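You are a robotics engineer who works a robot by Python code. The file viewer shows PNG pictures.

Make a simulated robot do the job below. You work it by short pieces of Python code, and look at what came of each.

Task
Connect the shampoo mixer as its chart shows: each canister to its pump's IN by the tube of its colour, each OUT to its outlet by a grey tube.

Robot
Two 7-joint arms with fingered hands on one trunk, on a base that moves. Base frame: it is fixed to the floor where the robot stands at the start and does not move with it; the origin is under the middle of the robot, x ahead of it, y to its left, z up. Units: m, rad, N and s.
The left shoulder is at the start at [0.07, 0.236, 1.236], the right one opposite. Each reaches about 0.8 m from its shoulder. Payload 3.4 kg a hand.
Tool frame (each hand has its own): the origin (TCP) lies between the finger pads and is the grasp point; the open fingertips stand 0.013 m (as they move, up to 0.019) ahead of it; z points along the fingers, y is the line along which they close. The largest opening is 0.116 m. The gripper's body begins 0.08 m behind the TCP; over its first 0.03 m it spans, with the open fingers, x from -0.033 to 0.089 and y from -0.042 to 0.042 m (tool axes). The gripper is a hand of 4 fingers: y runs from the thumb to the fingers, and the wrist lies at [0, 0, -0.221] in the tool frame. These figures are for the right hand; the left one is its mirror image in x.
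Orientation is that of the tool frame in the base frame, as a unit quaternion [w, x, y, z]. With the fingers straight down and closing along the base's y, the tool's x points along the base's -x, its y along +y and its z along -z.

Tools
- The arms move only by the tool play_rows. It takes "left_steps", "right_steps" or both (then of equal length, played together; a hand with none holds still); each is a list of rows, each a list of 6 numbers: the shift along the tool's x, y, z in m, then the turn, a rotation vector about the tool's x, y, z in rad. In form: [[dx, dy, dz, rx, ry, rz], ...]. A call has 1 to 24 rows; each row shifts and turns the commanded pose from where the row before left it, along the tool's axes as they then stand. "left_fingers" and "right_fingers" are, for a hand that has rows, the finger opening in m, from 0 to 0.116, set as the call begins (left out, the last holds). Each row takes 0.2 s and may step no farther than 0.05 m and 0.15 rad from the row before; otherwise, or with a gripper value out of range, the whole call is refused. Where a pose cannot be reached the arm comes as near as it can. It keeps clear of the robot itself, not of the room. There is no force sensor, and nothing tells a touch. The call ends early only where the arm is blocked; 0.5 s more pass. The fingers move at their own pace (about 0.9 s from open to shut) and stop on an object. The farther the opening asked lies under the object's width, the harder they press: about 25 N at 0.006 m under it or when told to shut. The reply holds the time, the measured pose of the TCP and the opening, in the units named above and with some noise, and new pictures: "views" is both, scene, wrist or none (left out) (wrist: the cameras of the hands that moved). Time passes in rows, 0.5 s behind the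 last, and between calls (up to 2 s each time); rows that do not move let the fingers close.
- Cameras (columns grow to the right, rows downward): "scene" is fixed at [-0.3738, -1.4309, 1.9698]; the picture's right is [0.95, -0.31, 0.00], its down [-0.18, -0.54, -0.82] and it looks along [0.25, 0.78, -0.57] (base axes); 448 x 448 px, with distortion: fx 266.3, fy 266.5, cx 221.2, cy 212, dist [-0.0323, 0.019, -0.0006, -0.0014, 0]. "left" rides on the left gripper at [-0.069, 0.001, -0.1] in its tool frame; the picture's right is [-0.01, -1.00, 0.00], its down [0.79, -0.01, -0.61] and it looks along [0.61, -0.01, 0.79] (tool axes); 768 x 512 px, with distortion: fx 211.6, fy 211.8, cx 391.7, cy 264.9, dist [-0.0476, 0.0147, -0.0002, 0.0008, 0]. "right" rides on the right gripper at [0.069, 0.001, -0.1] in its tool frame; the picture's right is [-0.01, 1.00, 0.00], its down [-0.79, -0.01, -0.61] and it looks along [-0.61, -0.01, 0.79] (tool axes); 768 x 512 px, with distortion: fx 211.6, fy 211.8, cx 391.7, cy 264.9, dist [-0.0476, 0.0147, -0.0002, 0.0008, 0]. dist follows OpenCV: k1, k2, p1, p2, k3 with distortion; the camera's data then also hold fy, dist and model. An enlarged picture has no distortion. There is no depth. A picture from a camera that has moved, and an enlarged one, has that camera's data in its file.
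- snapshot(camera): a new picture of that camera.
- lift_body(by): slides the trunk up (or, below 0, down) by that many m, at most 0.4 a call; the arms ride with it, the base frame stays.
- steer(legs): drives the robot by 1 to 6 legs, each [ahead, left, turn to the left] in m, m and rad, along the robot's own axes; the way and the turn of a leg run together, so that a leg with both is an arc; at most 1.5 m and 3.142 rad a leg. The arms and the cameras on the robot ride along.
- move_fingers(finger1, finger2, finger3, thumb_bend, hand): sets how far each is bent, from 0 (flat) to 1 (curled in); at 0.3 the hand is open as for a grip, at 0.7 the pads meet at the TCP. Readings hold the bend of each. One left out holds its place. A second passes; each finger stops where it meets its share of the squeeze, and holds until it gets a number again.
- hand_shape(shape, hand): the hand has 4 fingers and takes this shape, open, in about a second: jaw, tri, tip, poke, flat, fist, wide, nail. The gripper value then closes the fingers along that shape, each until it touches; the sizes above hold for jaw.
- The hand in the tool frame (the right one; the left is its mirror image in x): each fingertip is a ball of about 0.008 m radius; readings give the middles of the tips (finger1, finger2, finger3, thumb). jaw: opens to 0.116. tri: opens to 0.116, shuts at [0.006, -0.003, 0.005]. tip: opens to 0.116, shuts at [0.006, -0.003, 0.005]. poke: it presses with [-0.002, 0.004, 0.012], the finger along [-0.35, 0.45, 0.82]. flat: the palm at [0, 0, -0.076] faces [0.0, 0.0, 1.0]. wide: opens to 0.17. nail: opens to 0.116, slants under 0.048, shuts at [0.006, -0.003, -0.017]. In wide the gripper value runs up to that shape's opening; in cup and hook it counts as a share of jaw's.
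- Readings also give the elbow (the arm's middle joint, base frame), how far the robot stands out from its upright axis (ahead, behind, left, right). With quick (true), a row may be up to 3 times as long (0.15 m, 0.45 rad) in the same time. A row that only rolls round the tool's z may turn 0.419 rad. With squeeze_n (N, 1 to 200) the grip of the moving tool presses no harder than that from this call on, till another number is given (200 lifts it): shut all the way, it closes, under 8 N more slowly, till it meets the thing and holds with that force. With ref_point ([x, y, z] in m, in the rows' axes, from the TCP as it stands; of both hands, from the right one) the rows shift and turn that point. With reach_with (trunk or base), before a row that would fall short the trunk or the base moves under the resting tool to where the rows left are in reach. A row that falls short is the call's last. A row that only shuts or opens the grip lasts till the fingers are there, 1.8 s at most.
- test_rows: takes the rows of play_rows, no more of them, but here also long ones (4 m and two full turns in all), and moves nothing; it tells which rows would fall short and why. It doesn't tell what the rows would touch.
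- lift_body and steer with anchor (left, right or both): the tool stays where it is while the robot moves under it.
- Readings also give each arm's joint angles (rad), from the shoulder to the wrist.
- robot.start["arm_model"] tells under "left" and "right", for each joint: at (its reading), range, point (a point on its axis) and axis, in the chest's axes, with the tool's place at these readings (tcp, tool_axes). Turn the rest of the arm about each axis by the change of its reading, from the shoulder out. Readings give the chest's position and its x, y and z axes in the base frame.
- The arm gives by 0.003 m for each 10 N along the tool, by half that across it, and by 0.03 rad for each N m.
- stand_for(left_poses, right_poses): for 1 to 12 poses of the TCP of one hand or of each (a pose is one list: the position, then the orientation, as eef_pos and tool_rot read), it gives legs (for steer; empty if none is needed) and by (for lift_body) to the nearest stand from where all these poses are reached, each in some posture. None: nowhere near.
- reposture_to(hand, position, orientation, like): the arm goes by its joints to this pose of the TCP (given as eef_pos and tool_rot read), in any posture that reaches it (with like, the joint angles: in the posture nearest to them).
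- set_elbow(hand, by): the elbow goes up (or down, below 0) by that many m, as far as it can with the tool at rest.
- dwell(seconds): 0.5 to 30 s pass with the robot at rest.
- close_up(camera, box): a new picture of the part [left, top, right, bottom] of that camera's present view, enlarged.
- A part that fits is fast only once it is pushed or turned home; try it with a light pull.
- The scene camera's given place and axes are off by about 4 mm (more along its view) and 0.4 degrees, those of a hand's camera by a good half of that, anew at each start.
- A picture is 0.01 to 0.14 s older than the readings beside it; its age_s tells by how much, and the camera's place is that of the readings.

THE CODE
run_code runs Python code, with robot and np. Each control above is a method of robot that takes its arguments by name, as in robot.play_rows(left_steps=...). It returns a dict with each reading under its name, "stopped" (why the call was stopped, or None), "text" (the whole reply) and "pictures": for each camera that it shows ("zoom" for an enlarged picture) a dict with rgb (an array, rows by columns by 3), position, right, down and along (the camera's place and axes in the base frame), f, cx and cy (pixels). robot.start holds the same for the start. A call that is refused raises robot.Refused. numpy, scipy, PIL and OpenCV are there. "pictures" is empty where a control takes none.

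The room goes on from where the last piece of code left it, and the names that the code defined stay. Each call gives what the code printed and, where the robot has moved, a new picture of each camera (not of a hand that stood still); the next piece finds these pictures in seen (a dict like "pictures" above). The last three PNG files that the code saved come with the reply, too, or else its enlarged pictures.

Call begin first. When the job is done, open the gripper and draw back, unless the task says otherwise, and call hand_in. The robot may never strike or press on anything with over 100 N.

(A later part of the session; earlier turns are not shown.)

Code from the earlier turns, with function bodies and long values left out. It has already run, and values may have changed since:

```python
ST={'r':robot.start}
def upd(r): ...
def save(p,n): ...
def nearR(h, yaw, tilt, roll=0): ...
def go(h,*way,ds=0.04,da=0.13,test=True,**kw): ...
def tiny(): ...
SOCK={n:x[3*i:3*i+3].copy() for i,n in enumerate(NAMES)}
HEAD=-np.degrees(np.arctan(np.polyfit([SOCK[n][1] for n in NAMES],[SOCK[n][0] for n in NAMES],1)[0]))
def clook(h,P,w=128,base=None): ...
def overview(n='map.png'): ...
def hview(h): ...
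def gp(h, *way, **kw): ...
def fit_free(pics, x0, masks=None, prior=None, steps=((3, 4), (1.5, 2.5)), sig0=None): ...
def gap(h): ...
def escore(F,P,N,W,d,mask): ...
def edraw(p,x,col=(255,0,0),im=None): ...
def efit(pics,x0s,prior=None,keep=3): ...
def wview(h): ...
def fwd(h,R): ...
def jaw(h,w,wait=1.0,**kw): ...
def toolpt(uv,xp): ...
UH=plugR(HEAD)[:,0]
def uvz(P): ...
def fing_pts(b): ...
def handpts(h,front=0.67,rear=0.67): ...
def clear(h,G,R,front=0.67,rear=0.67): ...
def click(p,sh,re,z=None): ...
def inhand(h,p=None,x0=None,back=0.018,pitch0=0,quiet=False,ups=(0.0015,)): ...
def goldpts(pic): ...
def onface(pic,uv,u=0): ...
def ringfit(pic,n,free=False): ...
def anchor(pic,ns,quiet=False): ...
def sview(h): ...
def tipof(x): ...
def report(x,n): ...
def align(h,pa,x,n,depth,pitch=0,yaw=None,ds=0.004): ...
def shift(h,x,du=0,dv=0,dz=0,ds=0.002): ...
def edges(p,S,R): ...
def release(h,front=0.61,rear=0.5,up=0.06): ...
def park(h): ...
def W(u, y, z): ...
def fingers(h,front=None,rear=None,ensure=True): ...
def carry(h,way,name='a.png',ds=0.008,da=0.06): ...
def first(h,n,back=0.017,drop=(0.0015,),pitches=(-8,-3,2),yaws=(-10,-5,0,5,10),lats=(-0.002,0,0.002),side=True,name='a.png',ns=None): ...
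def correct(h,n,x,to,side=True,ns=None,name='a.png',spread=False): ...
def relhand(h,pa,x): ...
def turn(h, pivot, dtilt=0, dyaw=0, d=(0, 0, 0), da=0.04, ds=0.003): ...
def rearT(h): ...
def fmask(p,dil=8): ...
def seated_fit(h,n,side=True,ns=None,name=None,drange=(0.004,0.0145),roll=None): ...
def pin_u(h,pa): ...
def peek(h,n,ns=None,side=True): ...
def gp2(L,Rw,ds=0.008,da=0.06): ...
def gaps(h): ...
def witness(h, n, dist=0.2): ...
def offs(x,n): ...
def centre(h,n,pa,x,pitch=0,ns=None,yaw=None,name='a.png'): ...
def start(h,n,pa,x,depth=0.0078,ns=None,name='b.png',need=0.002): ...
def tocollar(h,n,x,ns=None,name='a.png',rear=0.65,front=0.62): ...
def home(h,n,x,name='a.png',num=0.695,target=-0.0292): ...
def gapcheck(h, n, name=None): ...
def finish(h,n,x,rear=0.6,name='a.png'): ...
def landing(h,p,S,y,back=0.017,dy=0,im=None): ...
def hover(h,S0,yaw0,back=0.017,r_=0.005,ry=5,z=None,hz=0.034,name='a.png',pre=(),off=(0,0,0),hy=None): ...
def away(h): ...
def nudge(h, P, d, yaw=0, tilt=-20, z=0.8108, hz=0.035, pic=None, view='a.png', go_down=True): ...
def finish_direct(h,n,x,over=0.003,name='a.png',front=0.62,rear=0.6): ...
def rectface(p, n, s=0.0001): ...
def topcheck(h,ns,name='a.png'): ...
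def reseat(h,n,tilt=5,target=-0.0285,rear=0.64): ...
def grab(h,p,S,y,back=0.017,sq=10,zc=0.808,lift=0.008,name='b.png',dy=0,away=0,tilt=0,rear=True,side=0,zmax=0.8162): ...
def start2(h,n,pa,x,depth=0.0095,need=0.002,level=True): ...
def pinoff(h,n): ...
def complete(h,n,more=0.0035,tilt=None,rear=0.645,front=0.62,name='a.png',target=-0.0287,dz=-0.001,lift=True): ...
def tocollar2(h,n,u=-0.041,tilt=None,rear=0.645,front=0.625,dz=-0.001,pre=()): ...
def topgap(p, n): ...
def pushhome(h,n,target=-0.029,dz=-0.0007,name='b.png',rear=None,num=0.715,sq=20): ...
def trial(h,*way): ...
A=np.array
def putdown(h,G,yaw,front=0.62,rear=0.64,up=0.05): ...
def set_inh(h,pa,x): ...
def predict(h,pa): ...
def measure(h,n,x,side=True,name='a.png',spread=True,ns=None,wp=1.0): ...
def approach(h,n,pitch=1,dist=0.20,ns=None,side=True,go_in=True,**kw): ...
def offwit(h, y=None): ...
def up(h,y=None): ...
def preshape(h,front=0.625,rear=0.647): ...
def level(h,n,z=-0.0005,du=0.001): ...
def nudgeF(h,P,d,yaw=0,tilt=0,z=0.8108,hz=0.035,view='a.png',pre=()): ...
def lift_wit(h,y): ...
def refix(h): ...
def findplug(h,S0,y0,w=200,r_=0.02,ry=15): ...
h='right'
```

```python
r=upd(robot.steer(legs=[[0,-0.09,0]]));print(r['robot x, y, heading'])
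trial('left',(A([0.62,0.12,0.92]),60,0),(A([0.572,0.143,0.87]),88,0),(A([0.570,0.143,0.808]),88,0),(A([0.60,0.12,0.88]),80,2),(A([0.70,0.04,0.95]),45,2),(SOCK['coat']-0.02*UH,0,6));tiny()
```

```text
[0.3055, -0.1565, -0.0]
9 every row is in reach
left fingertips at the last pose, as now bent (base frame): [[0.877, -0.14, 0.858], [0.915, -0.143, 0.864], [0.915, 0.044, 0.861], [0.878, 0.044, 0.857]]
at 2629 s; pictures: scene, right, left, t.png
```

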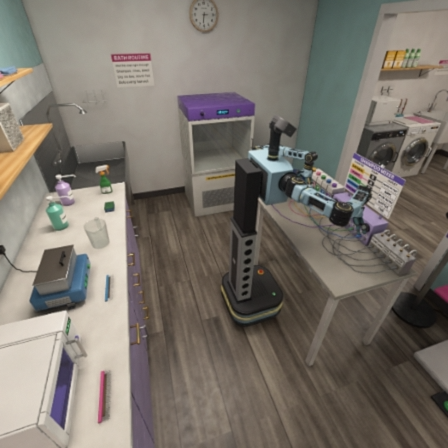

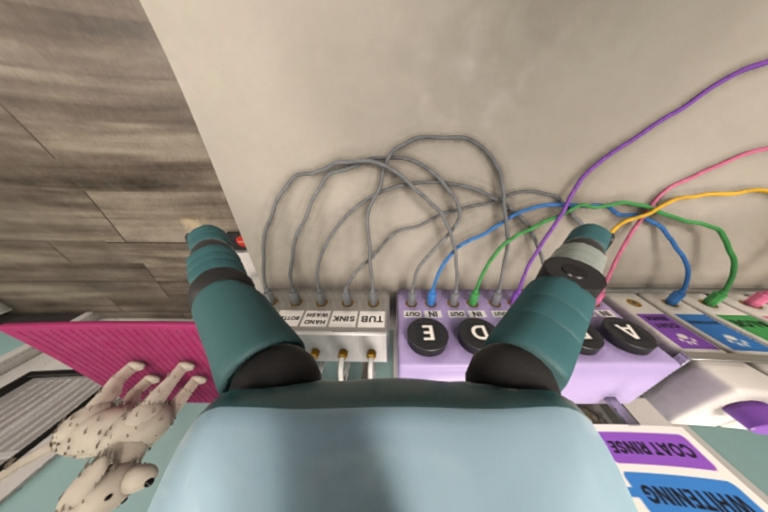

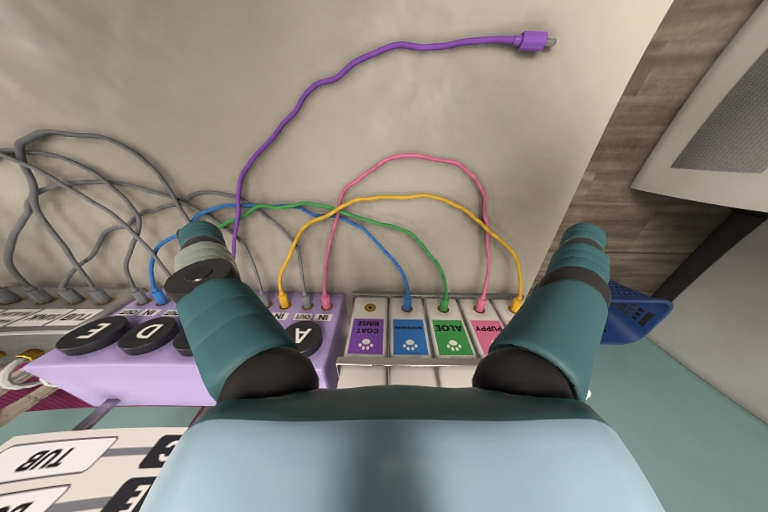

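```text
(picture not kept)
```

```python
h='left'
gp(h,(A([0.63,0.11,0.92]),58,0))
preshape(h,0.62,0.645)
p,S,y=hover(h,(0.570,0.160),88,back=0.0175,pre=[(A([0.574,0.143,0.87]),88,0)],r_=0.008,ry=8,name='c.png')
ok=grab(h,p,S,y,back=0.0175,zmax=0.818);print(ok)
n='coat';Gf=SOCK[n]-0.058*UH;Gf[2]=0.848
if ok and refix(h):
    ok=carry(h,[(A([0.595,0.125,0.88]),80,2),(A([0.70,0.05,0.95]),45,2),(A([0.80,-0.025,0.925]),12,4),(A([0.868,-0.047,0.88]),HEAD,6),(Gf,HEAD,6)])
```

```text
pre [0.64, 0.62, 0.62, 0.64] (np.float64(0.0399), np.float64(0.0338))
plug [0.5715 0.1592 0.808 ] 87.9 score 0.67 shift [ 0.0015 -0.0008  0.    ]
left bend [0.69, 0.67, 0.67, 0.7] tips [[-0.0198, 0.0088, 0.0045], [0.0186, 0.012, 0.0049], [0.0184, -0.0125, 0.0046], [-0.0174, -0.0059, 0.0046]]
tcp z 0.814 0.8141 0.8156 gaps (np.float64(0.0245), np.float64(0.0147))
True
gaps 0.0245 0.0147 | gaps 0.0245 0.0141 | gaps 0.0245 0.0141 | gaps 0.0245 0.0141 | gaps 0.0245 0.0141 |
at 2661 s; pictures: scene, left, c.png, b.png, a.png
```

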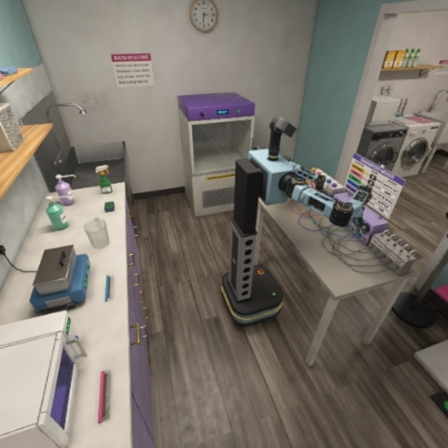

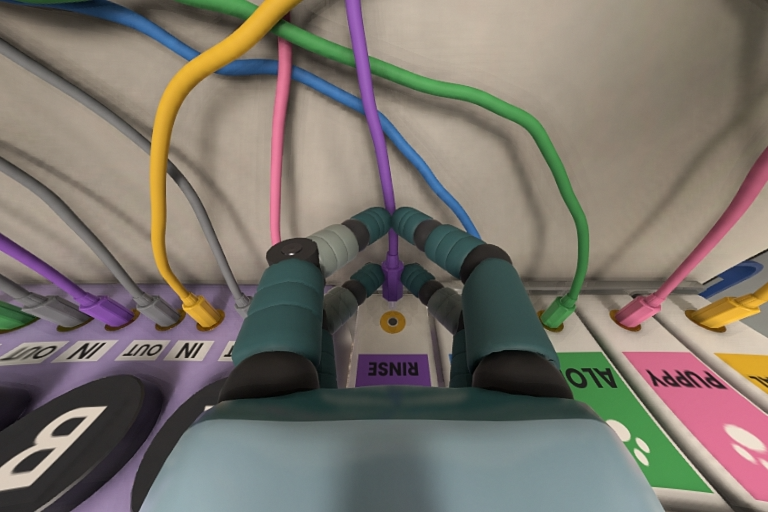

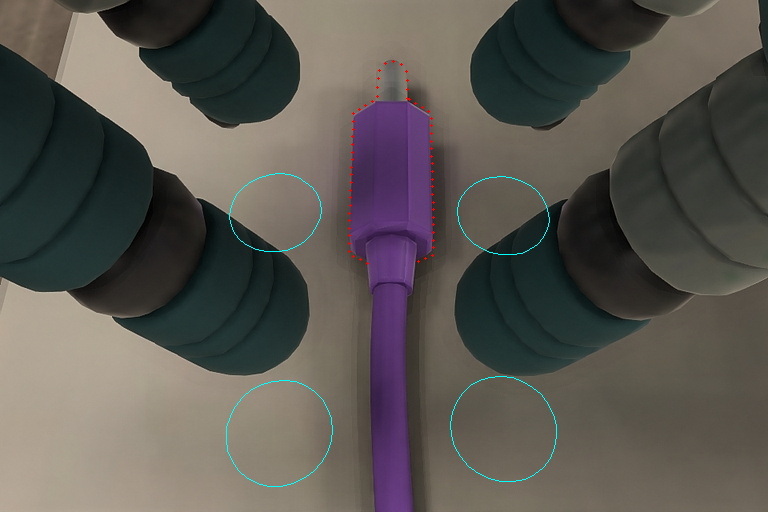

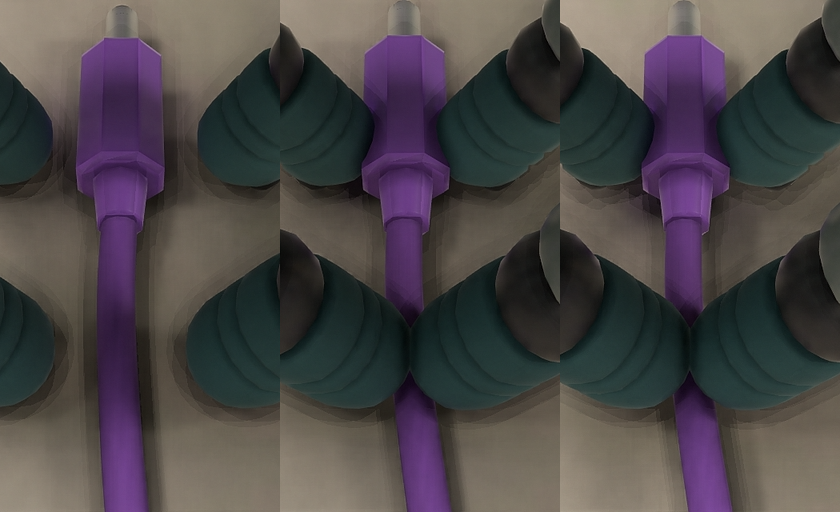

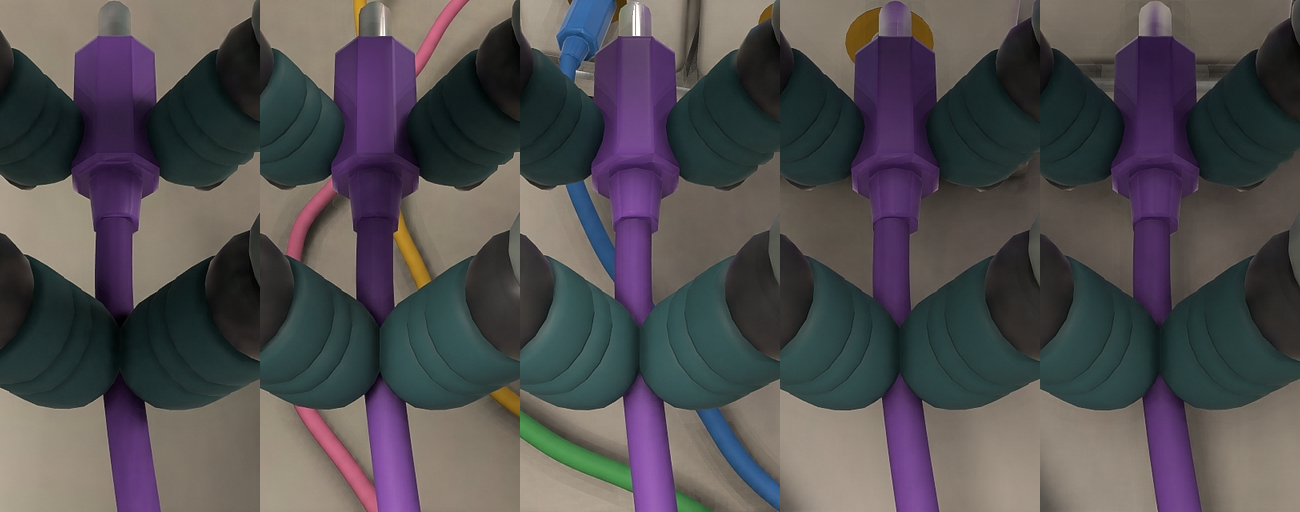

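```python
x,pa=approach(h,'coat',pitch=3,dist=0.20,ns=[],back=0.0175)
```

```text
tip depth -27.3 left 0.1 up 5.4 mm; yaw err -0.3 pitch 8.2 roll -3
rel. hand: yaw -0.1 pitch 1.9 | pinch back 17.7 side -0.3 above axis 1.9 mm, score 0.460
clear ('rail', np.float64(0.0164))
   pred -6.3 -0.7 -0.2 | tip depth -5.6 left -0.4 up -0.8 mm; yaw err 0.8 pitch 2.9 roll -1
   pred -3.0 -0.3 0.8 | tip depth -2.0 left 0.0 up 0.0 mm; yaw err 0.7 pitch 2.7 roll -4
(np.float64(0.0245), np.float64(0.0141))
extra tilt 0.0 ('rail', np.float64(0.003)) raise 0.3
pinch u -24.1 left -0.4 up 1.9 gap 24.5
depth by travel 8.6 (np.float64(0.0245), np.float64(0.0134))
at 2675 s; pictures: scene, right, left, a.png, b.png
```

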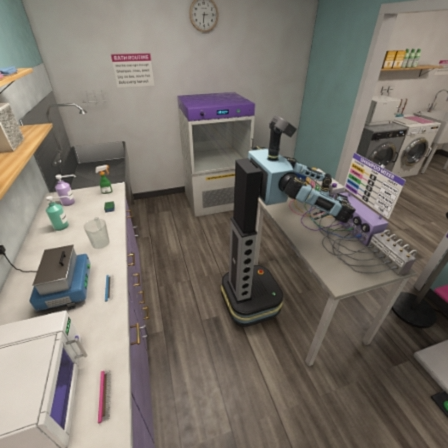

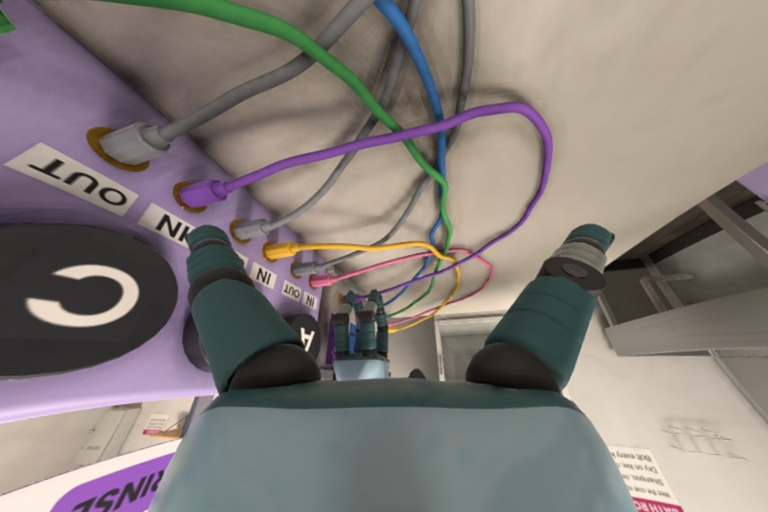

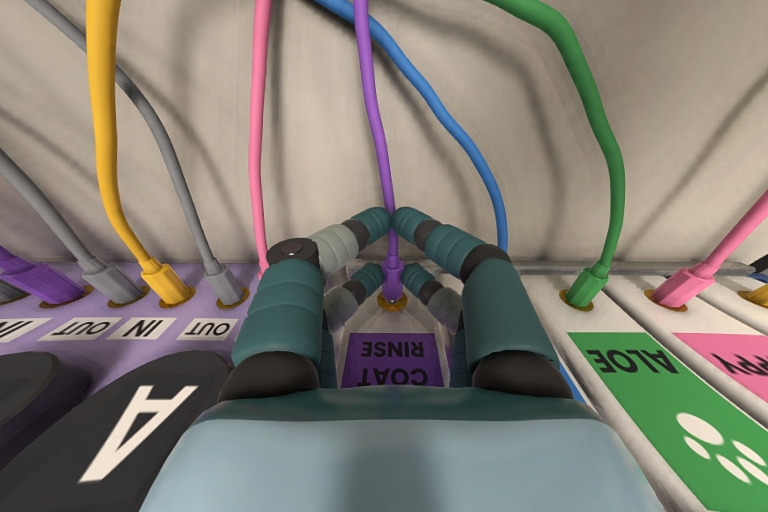

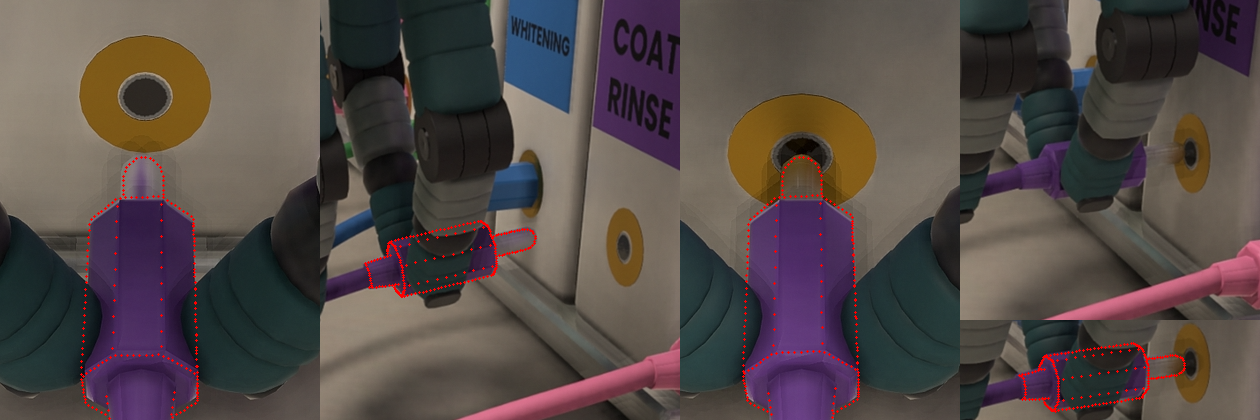

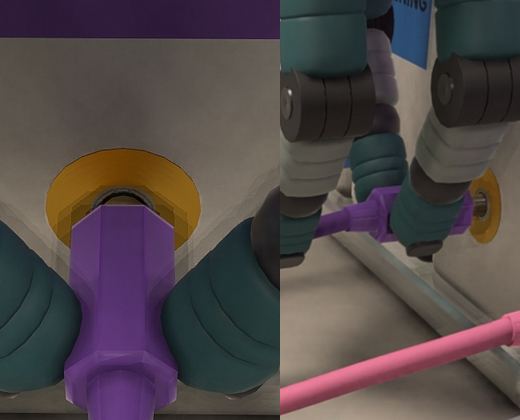

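```python
im=complete(h,'coat',more=0.0025,front=0.62,rear=0.645)
```

```text
pinch u -22.3 left -1.0 up 0.9 gap 24.5
pinch u -41.1 left -0.2 up -0.7 gap 39.3
at 2685 s; pictures: scene, left, a.png
```

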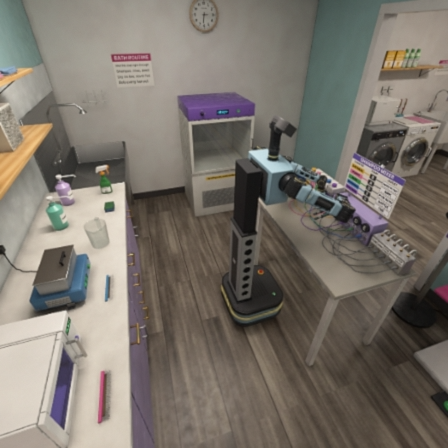

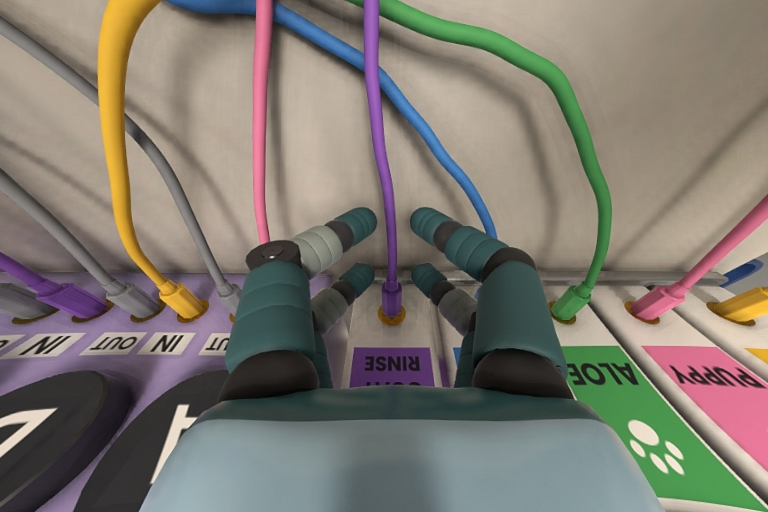

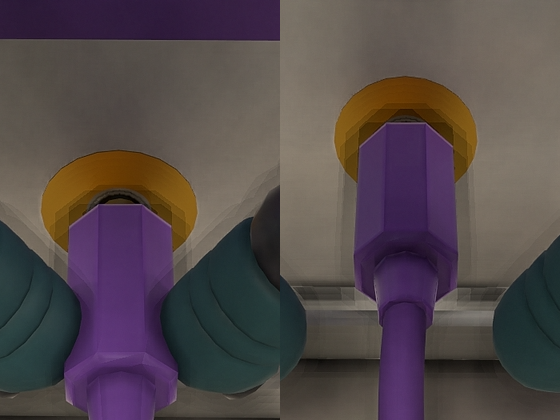

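```python
im=pushhome(h,'coat')
offwit('right',-0.42)
ims=topcheck('left',['coat','whit','aloe','pup','oat'],name=None)
save(np.hstack([i[:420] for i in ims[::-1]]),'a.png')
go('left',(A([0.78,0.22,0.95]),nearR('left',0,5)),(A([0.70,0.22,1.03]),nearR('left',0,-5)))
```

```text
left bend [0.64, 0.69, 0.69, 0.64] tips [[-0.0194, 0.0172, 0.0051], [0.0191, 0.0098, 0.0053], [0.0192, -0.0103, 0.005], [-0.0191, -0.0164, 0.0041]]
[(-41.2, 20.1), (-39.6, 20.1), (-35.4, 19.9), (-33.8, 20.6), (-30.6, 20.6), (-30.1, 18.7), (-28.7, 20.0)]
pinch u -28.6 left 0.1 up 0.1 gap 20.0
pinch u -29.1 left -0.1 up 0.0 gap 20.0
anchor [-0.2  0.6 -0.2] 1
anchor [-1.2  0.2 -1.1] 1
anchor [-2.2 -0.9 -2. ] 1
anchor [-0.9 -1.2 -0.8] 1
anchor [-0.6 -0.2 -0.6] 1
at 2714 s; pictures: scene, right, left, b.png, a.png
```

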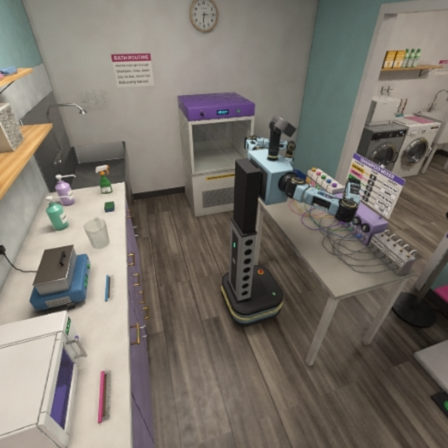

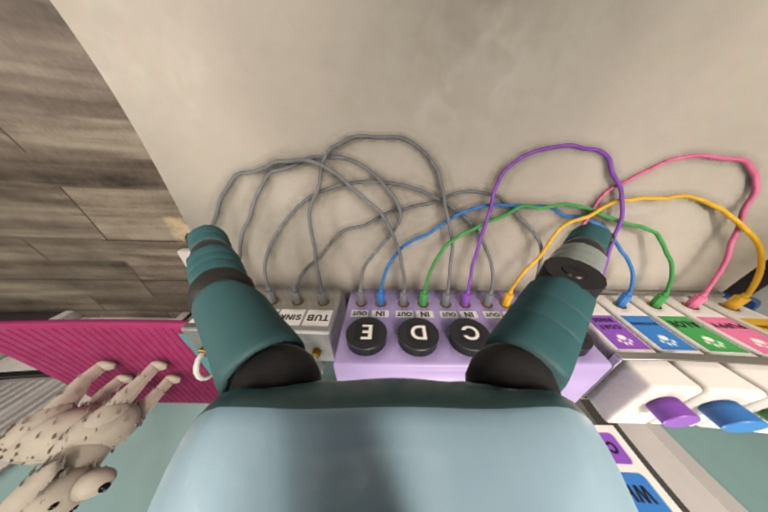

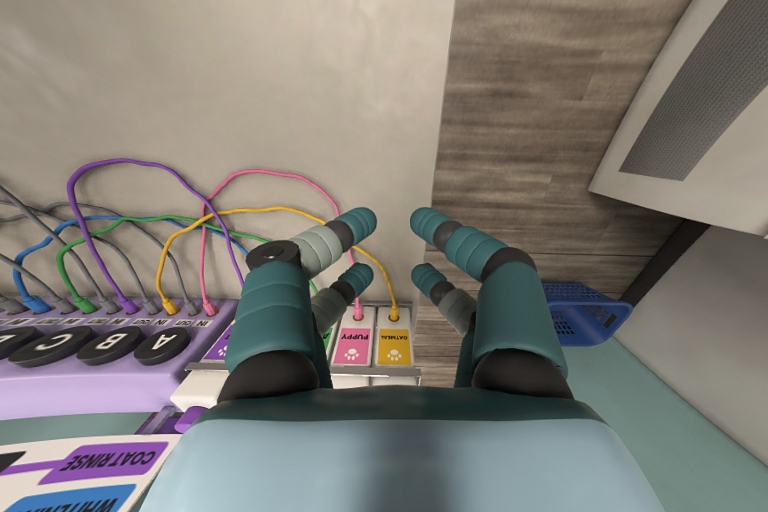

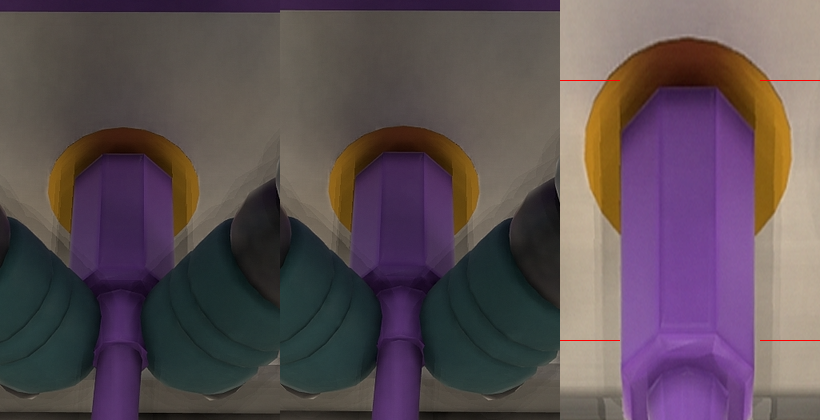

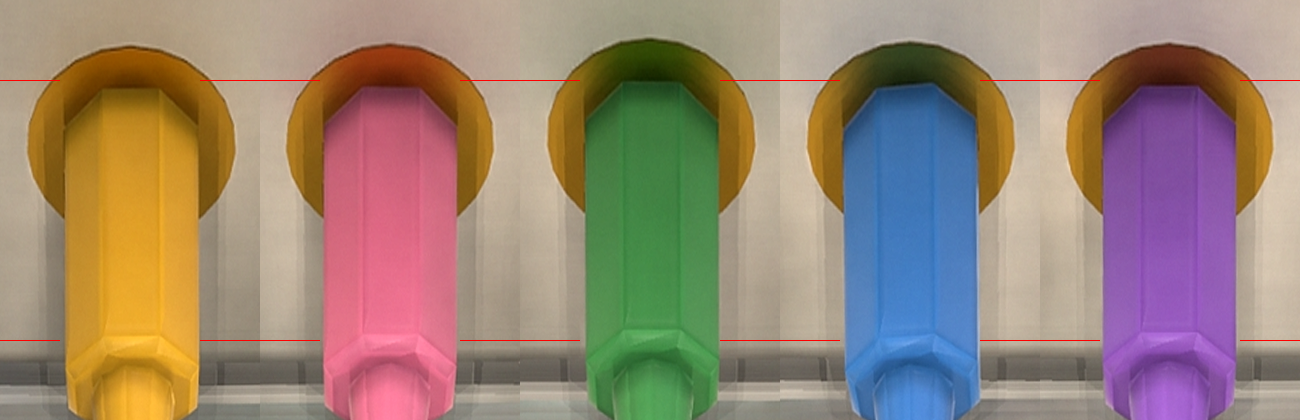

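```python
preshape('right',0.62,0.64)
r=upd(robot.steer(legs=[[0,0.05,0]]));print(r['robot x, y, heading'])
gp('right',(A([0.80,-0.16,0.95]),HEAD,0),ds=0.03)
i1=topcheck('right',['Ai','Ao','Bi','Bo','Ci'],name=None);save(np.hstack([i[:420] for i in i1]),'a.png')
i2=topcheck('right',['Co','Di','Do','Ei','Eo'],name=None);save(np.hstack([i[:420] for i in i2]),'b.png')
go('right',(A([0.78,-0.47,0.95]),nearR('right',0,3)))
```

```text
pre [0.64, 0.62, 0.62, 0.64] (np.float64(0.0399), np.float64(0.0337))
[0.3084, -0.106, -0.006]
anchor [-0.7 -1.2 -0.6] 1
anchor [-0.6 -1.  -0.5] 1
anchor [-0.8 -1.4 -0.7] 1
anchor [-0.7 -0.3 -0.7] 1
anchor [-0. -1.  0.] 1
anchor [-0.6 -0.2 -0.5] 1
anchor [-0.6  0.  -0.6] 1
anchor [ 0.1 -0.7  0.2] 1
anchor [-1.2 -0.1 -1.1] 1
anchor [-0.6  0.4 -0.6] 1
at 2740 s; pictures: scene, right, left, a.png, b.png
```

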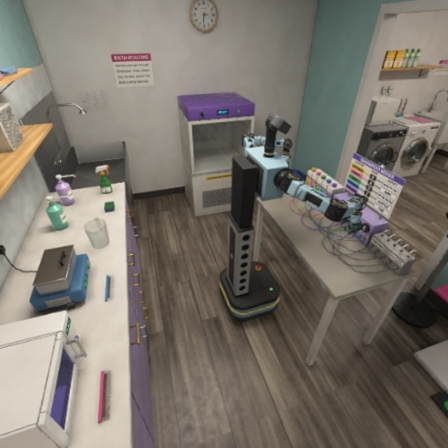

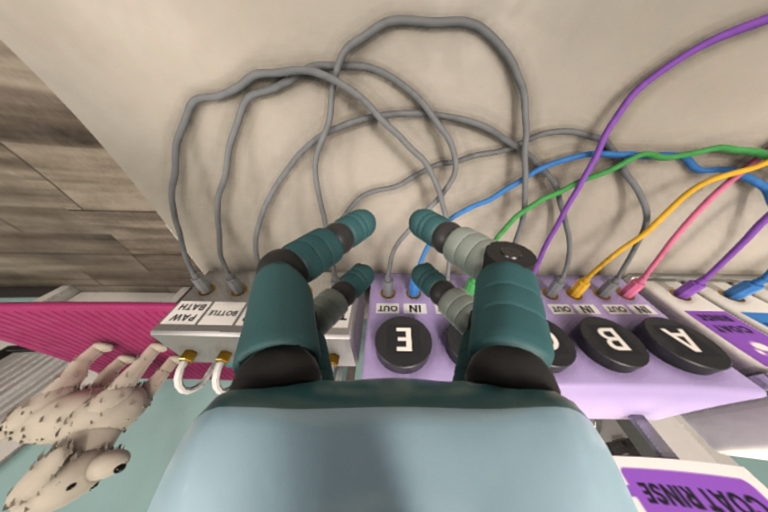

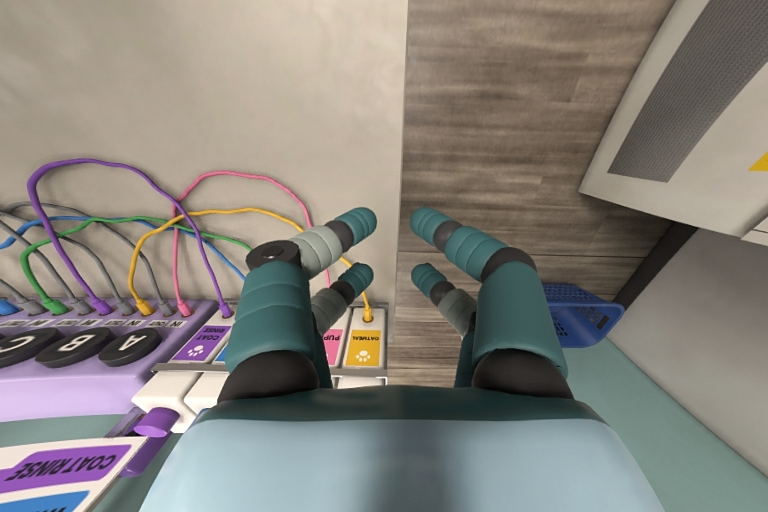

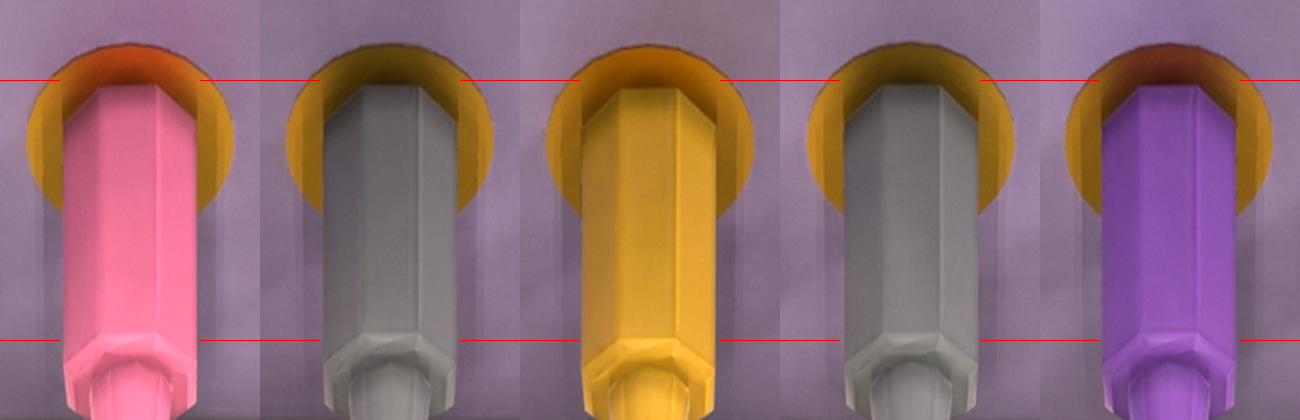

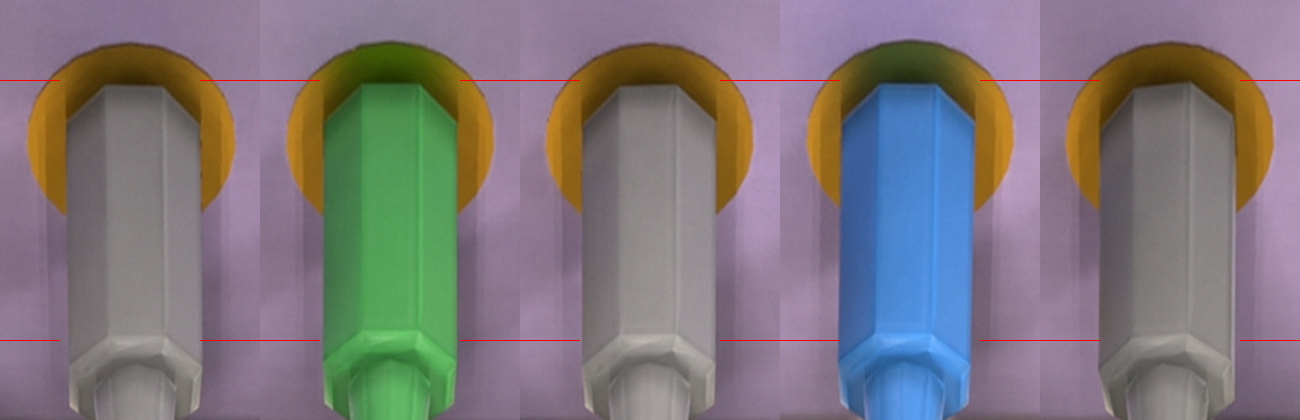

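```python
go('right',(A([0.75,-0.42,0.98]),nearR('right',0,0)))
r=upd(robot.steer(legs=[[0,-0.23,0]]));print(r['robot x, y, heading'])
gp('right',(A([0.82,-0.56,0.94]),HEAD,0),ds=0.03)
i3=topcheck('right',['tub','sink','hand','bottle','paw'],name=None);save(np.hstack([i[:420] for i in i3]),'a.png')
go('right',(A([0.78,-0.70,0.95]),nearR('right',0,3)),(A([0.74,-0.50,1.0]),nearR('right',0,0)));fingers('right',0,0)
go('left',(A([0.72,-0.12,1.03]),nearR('left',0,-5)));fingers('left',0,0);upd(robot.dwell(seconds=0.5))
save(clook('right',A([0.82,-0.50,0.82]),330),'b.png')
z=robot.close_up(camera='scene',box=[335,140,415,220]);save(z['pictures']['zoom']['rgb'],'c.png')
```

```text
[0.3067, -0.3343, -0.001]
anchor [-0.3  0.9 -0.3] 1
anchor [-0.8  1.  -0.7] 1
anchor [-0.1  0.4 -0.1] 1
anchor [-1.1  1.9 -1. ] 1
anchor [0. 0. 0.] 1
at 2777 s; pictures: scene, right, left, a.png, b.png, c.png
```

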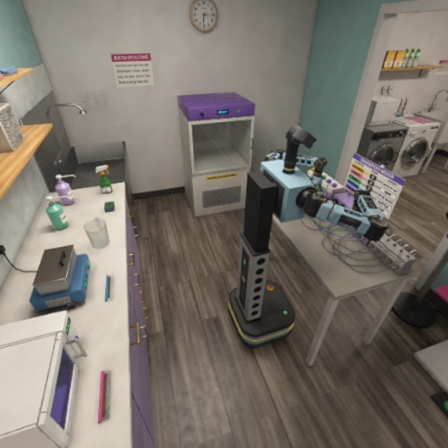

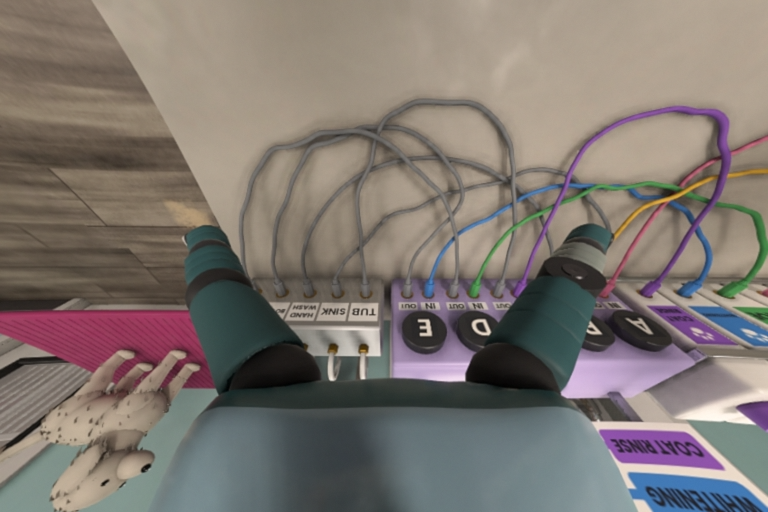

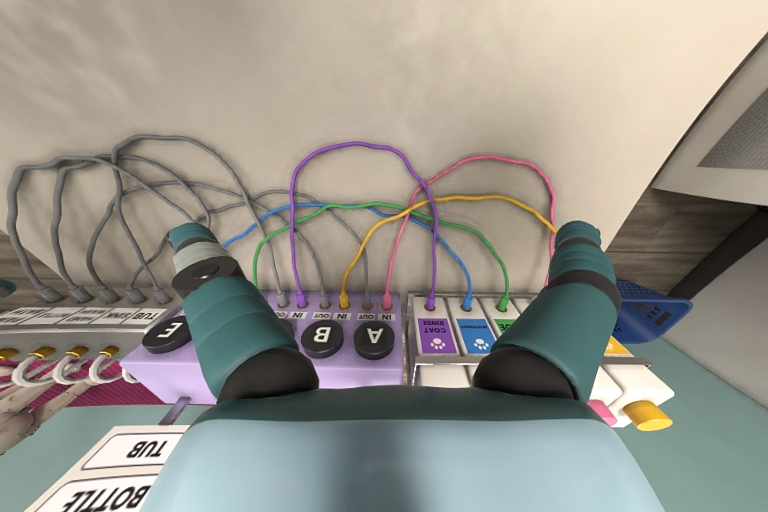

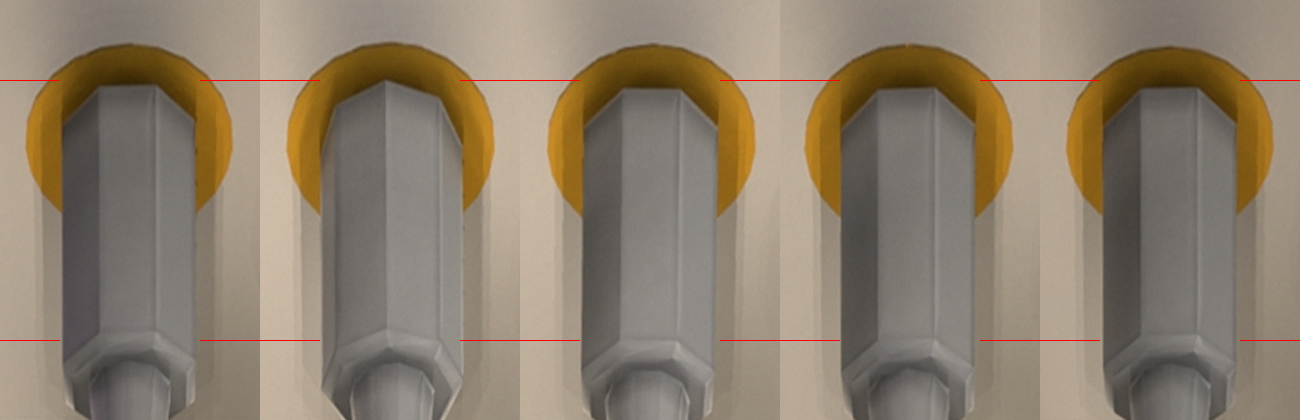

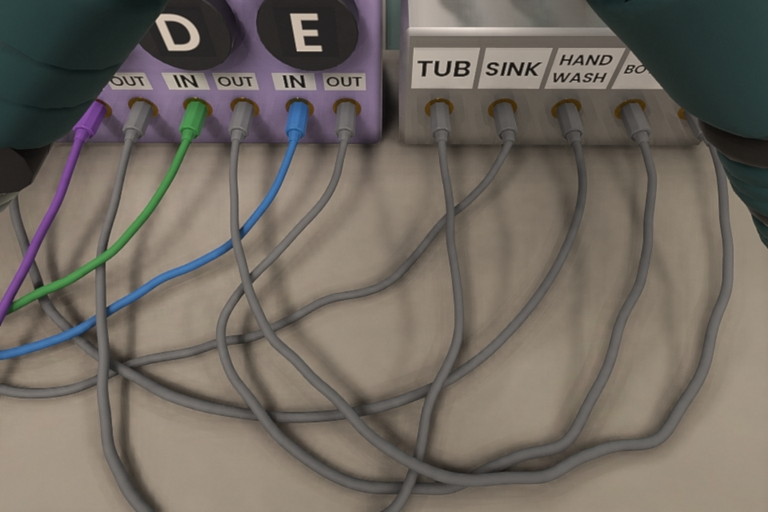

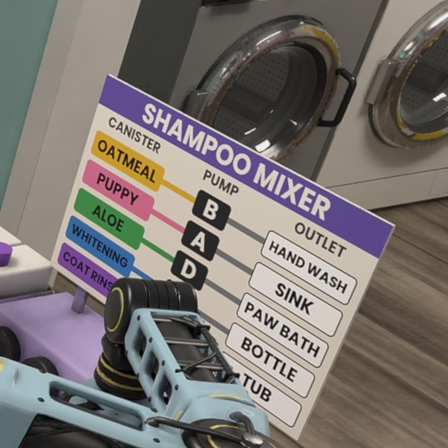

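```python
go('right',(A([0.72,-0.58,1.03]),nearR('right',0,-5)))
r=upd(robot.steer(legs=[[-0.28,0.06,0]]));upd(robot.dwell(seconds=3));print(ST['r']['text'])
z=robot.close_up(camera='scene',box=[338,146,413,221]);save(z['pictures']['zoom']['rgb'],'a.png')
z=robot.close_up(camera='scene',box=[270,155,420,305]);save(z['pictures']['zoom']['rgb'],'b.png')
save(np.hstack([clook('left',A([0.86,-0.08,0.84]),230)['rgb'],clook('right',A([0.86,-0.50,0.84]),230)['rgb']]),'c.png')
```

```text
time: 2783.8
left_eef_pos: [0.4389, -0.0603, 1.0301]
left_tool_rot: [0.0, 0.999, 0.0, -0.043]
left_gripper_width: 0.1724
left_shape: fingers
left_bend: [0.0, 0.0, 0.0, 0.0]
left_fingertips: [[-0.0191, 0.095, -0.0138], [0.0191, 0.0945, -0.0134], [0.0192, -0.0952, -0.0143], [-0.0198, -0.0919, -0.0118]]
left_joint angles: [1.234, 0.981, -1.26, 2.0, 1.484, -1.719, -0.583]
left_elbow: [0.2627, 0.1719, 1.229]
right_eef_pos: [0.4386, -0.5211, 1.0286]
right_tool_rot: [-0.043, 0.0, 0.999, 0.0]
right_gripper_width: 0.1722
right_shape: fingers
right_bend: [0.0, 0.0, 0.0, 0.0]
right_fingertips: [[0.0187, 0.0952, -0.0146], [-0.0192, 0.0954, -0.0138], [-0.0188, -0.0945, -0.0136], [0.0184, -0.0911, -0.0102]]
right_joint angles: [1.351, 1.1, -1.4, 2.012, 1.536, -1.642, -0.663]
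right_elbow: [0.2428, -0.7416, 1.2466]
trunk travel left (down, up): [-0.783, 0.157]
robot x, y, heading: [0.0272, -0.2723, -0.0]
stands out: [0.484, 0.263, 0.518, 0.535]
chest position: [0.0295, -0.2749, 1.2756]
chest axes: [[1.0, 0.0019, -0.0025], [-0.0019, 1.0, 0.0001], [0.0025, -0.0001, 1.0]]
at 2784 s; pictures: scene, right, left, a.png, b.png, c.png
```

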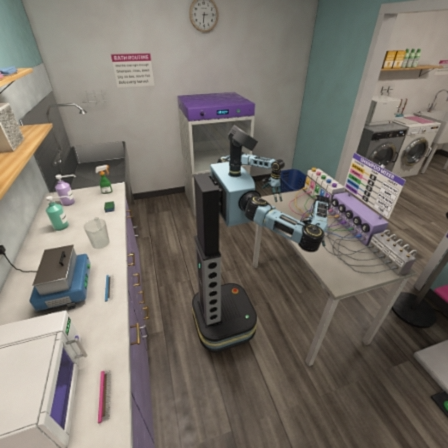

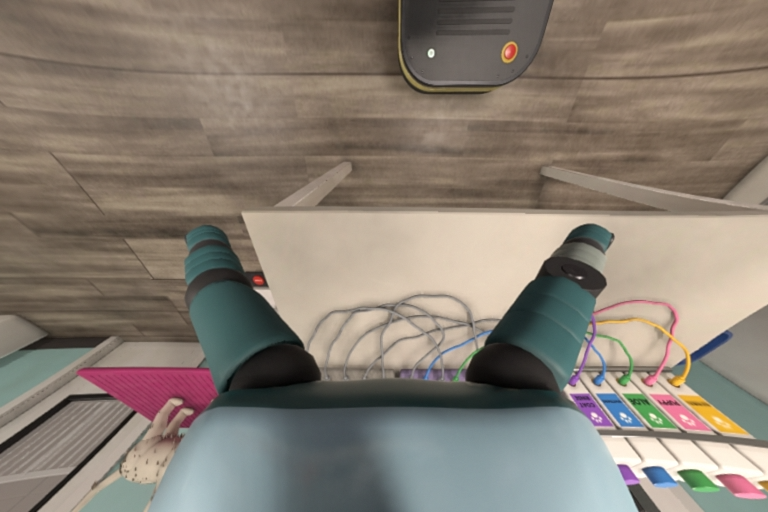

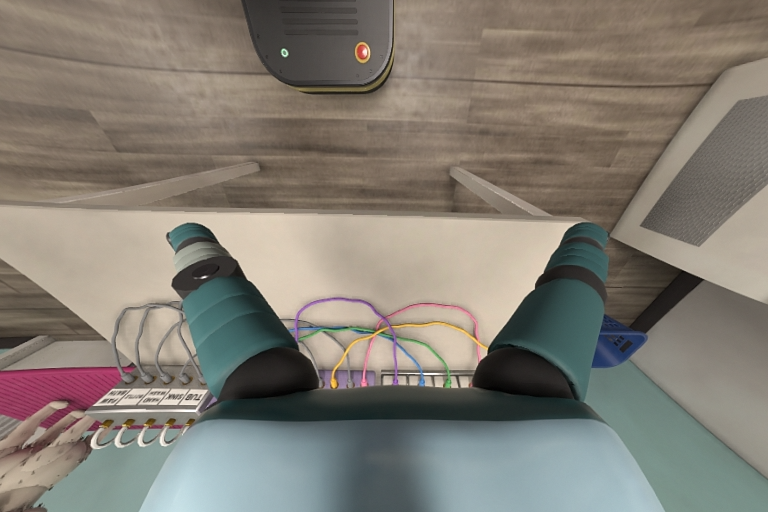

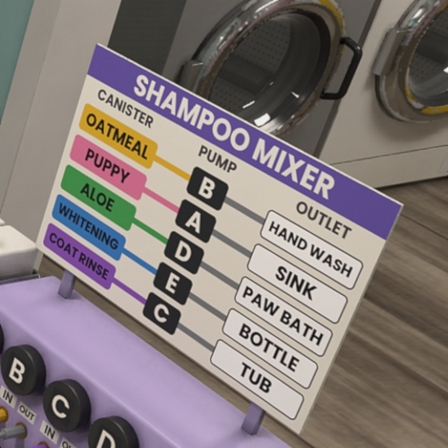

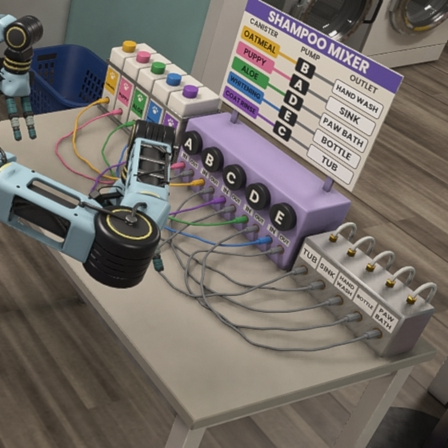

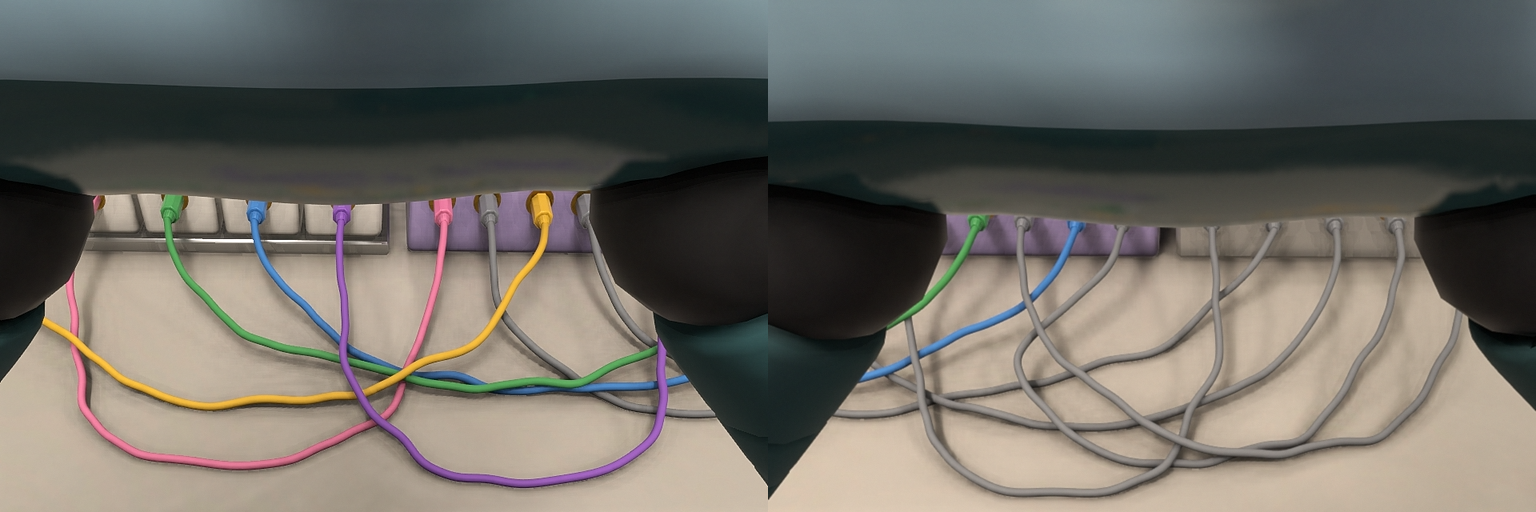

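Request:
hand_in()

```text
Handed in.
```

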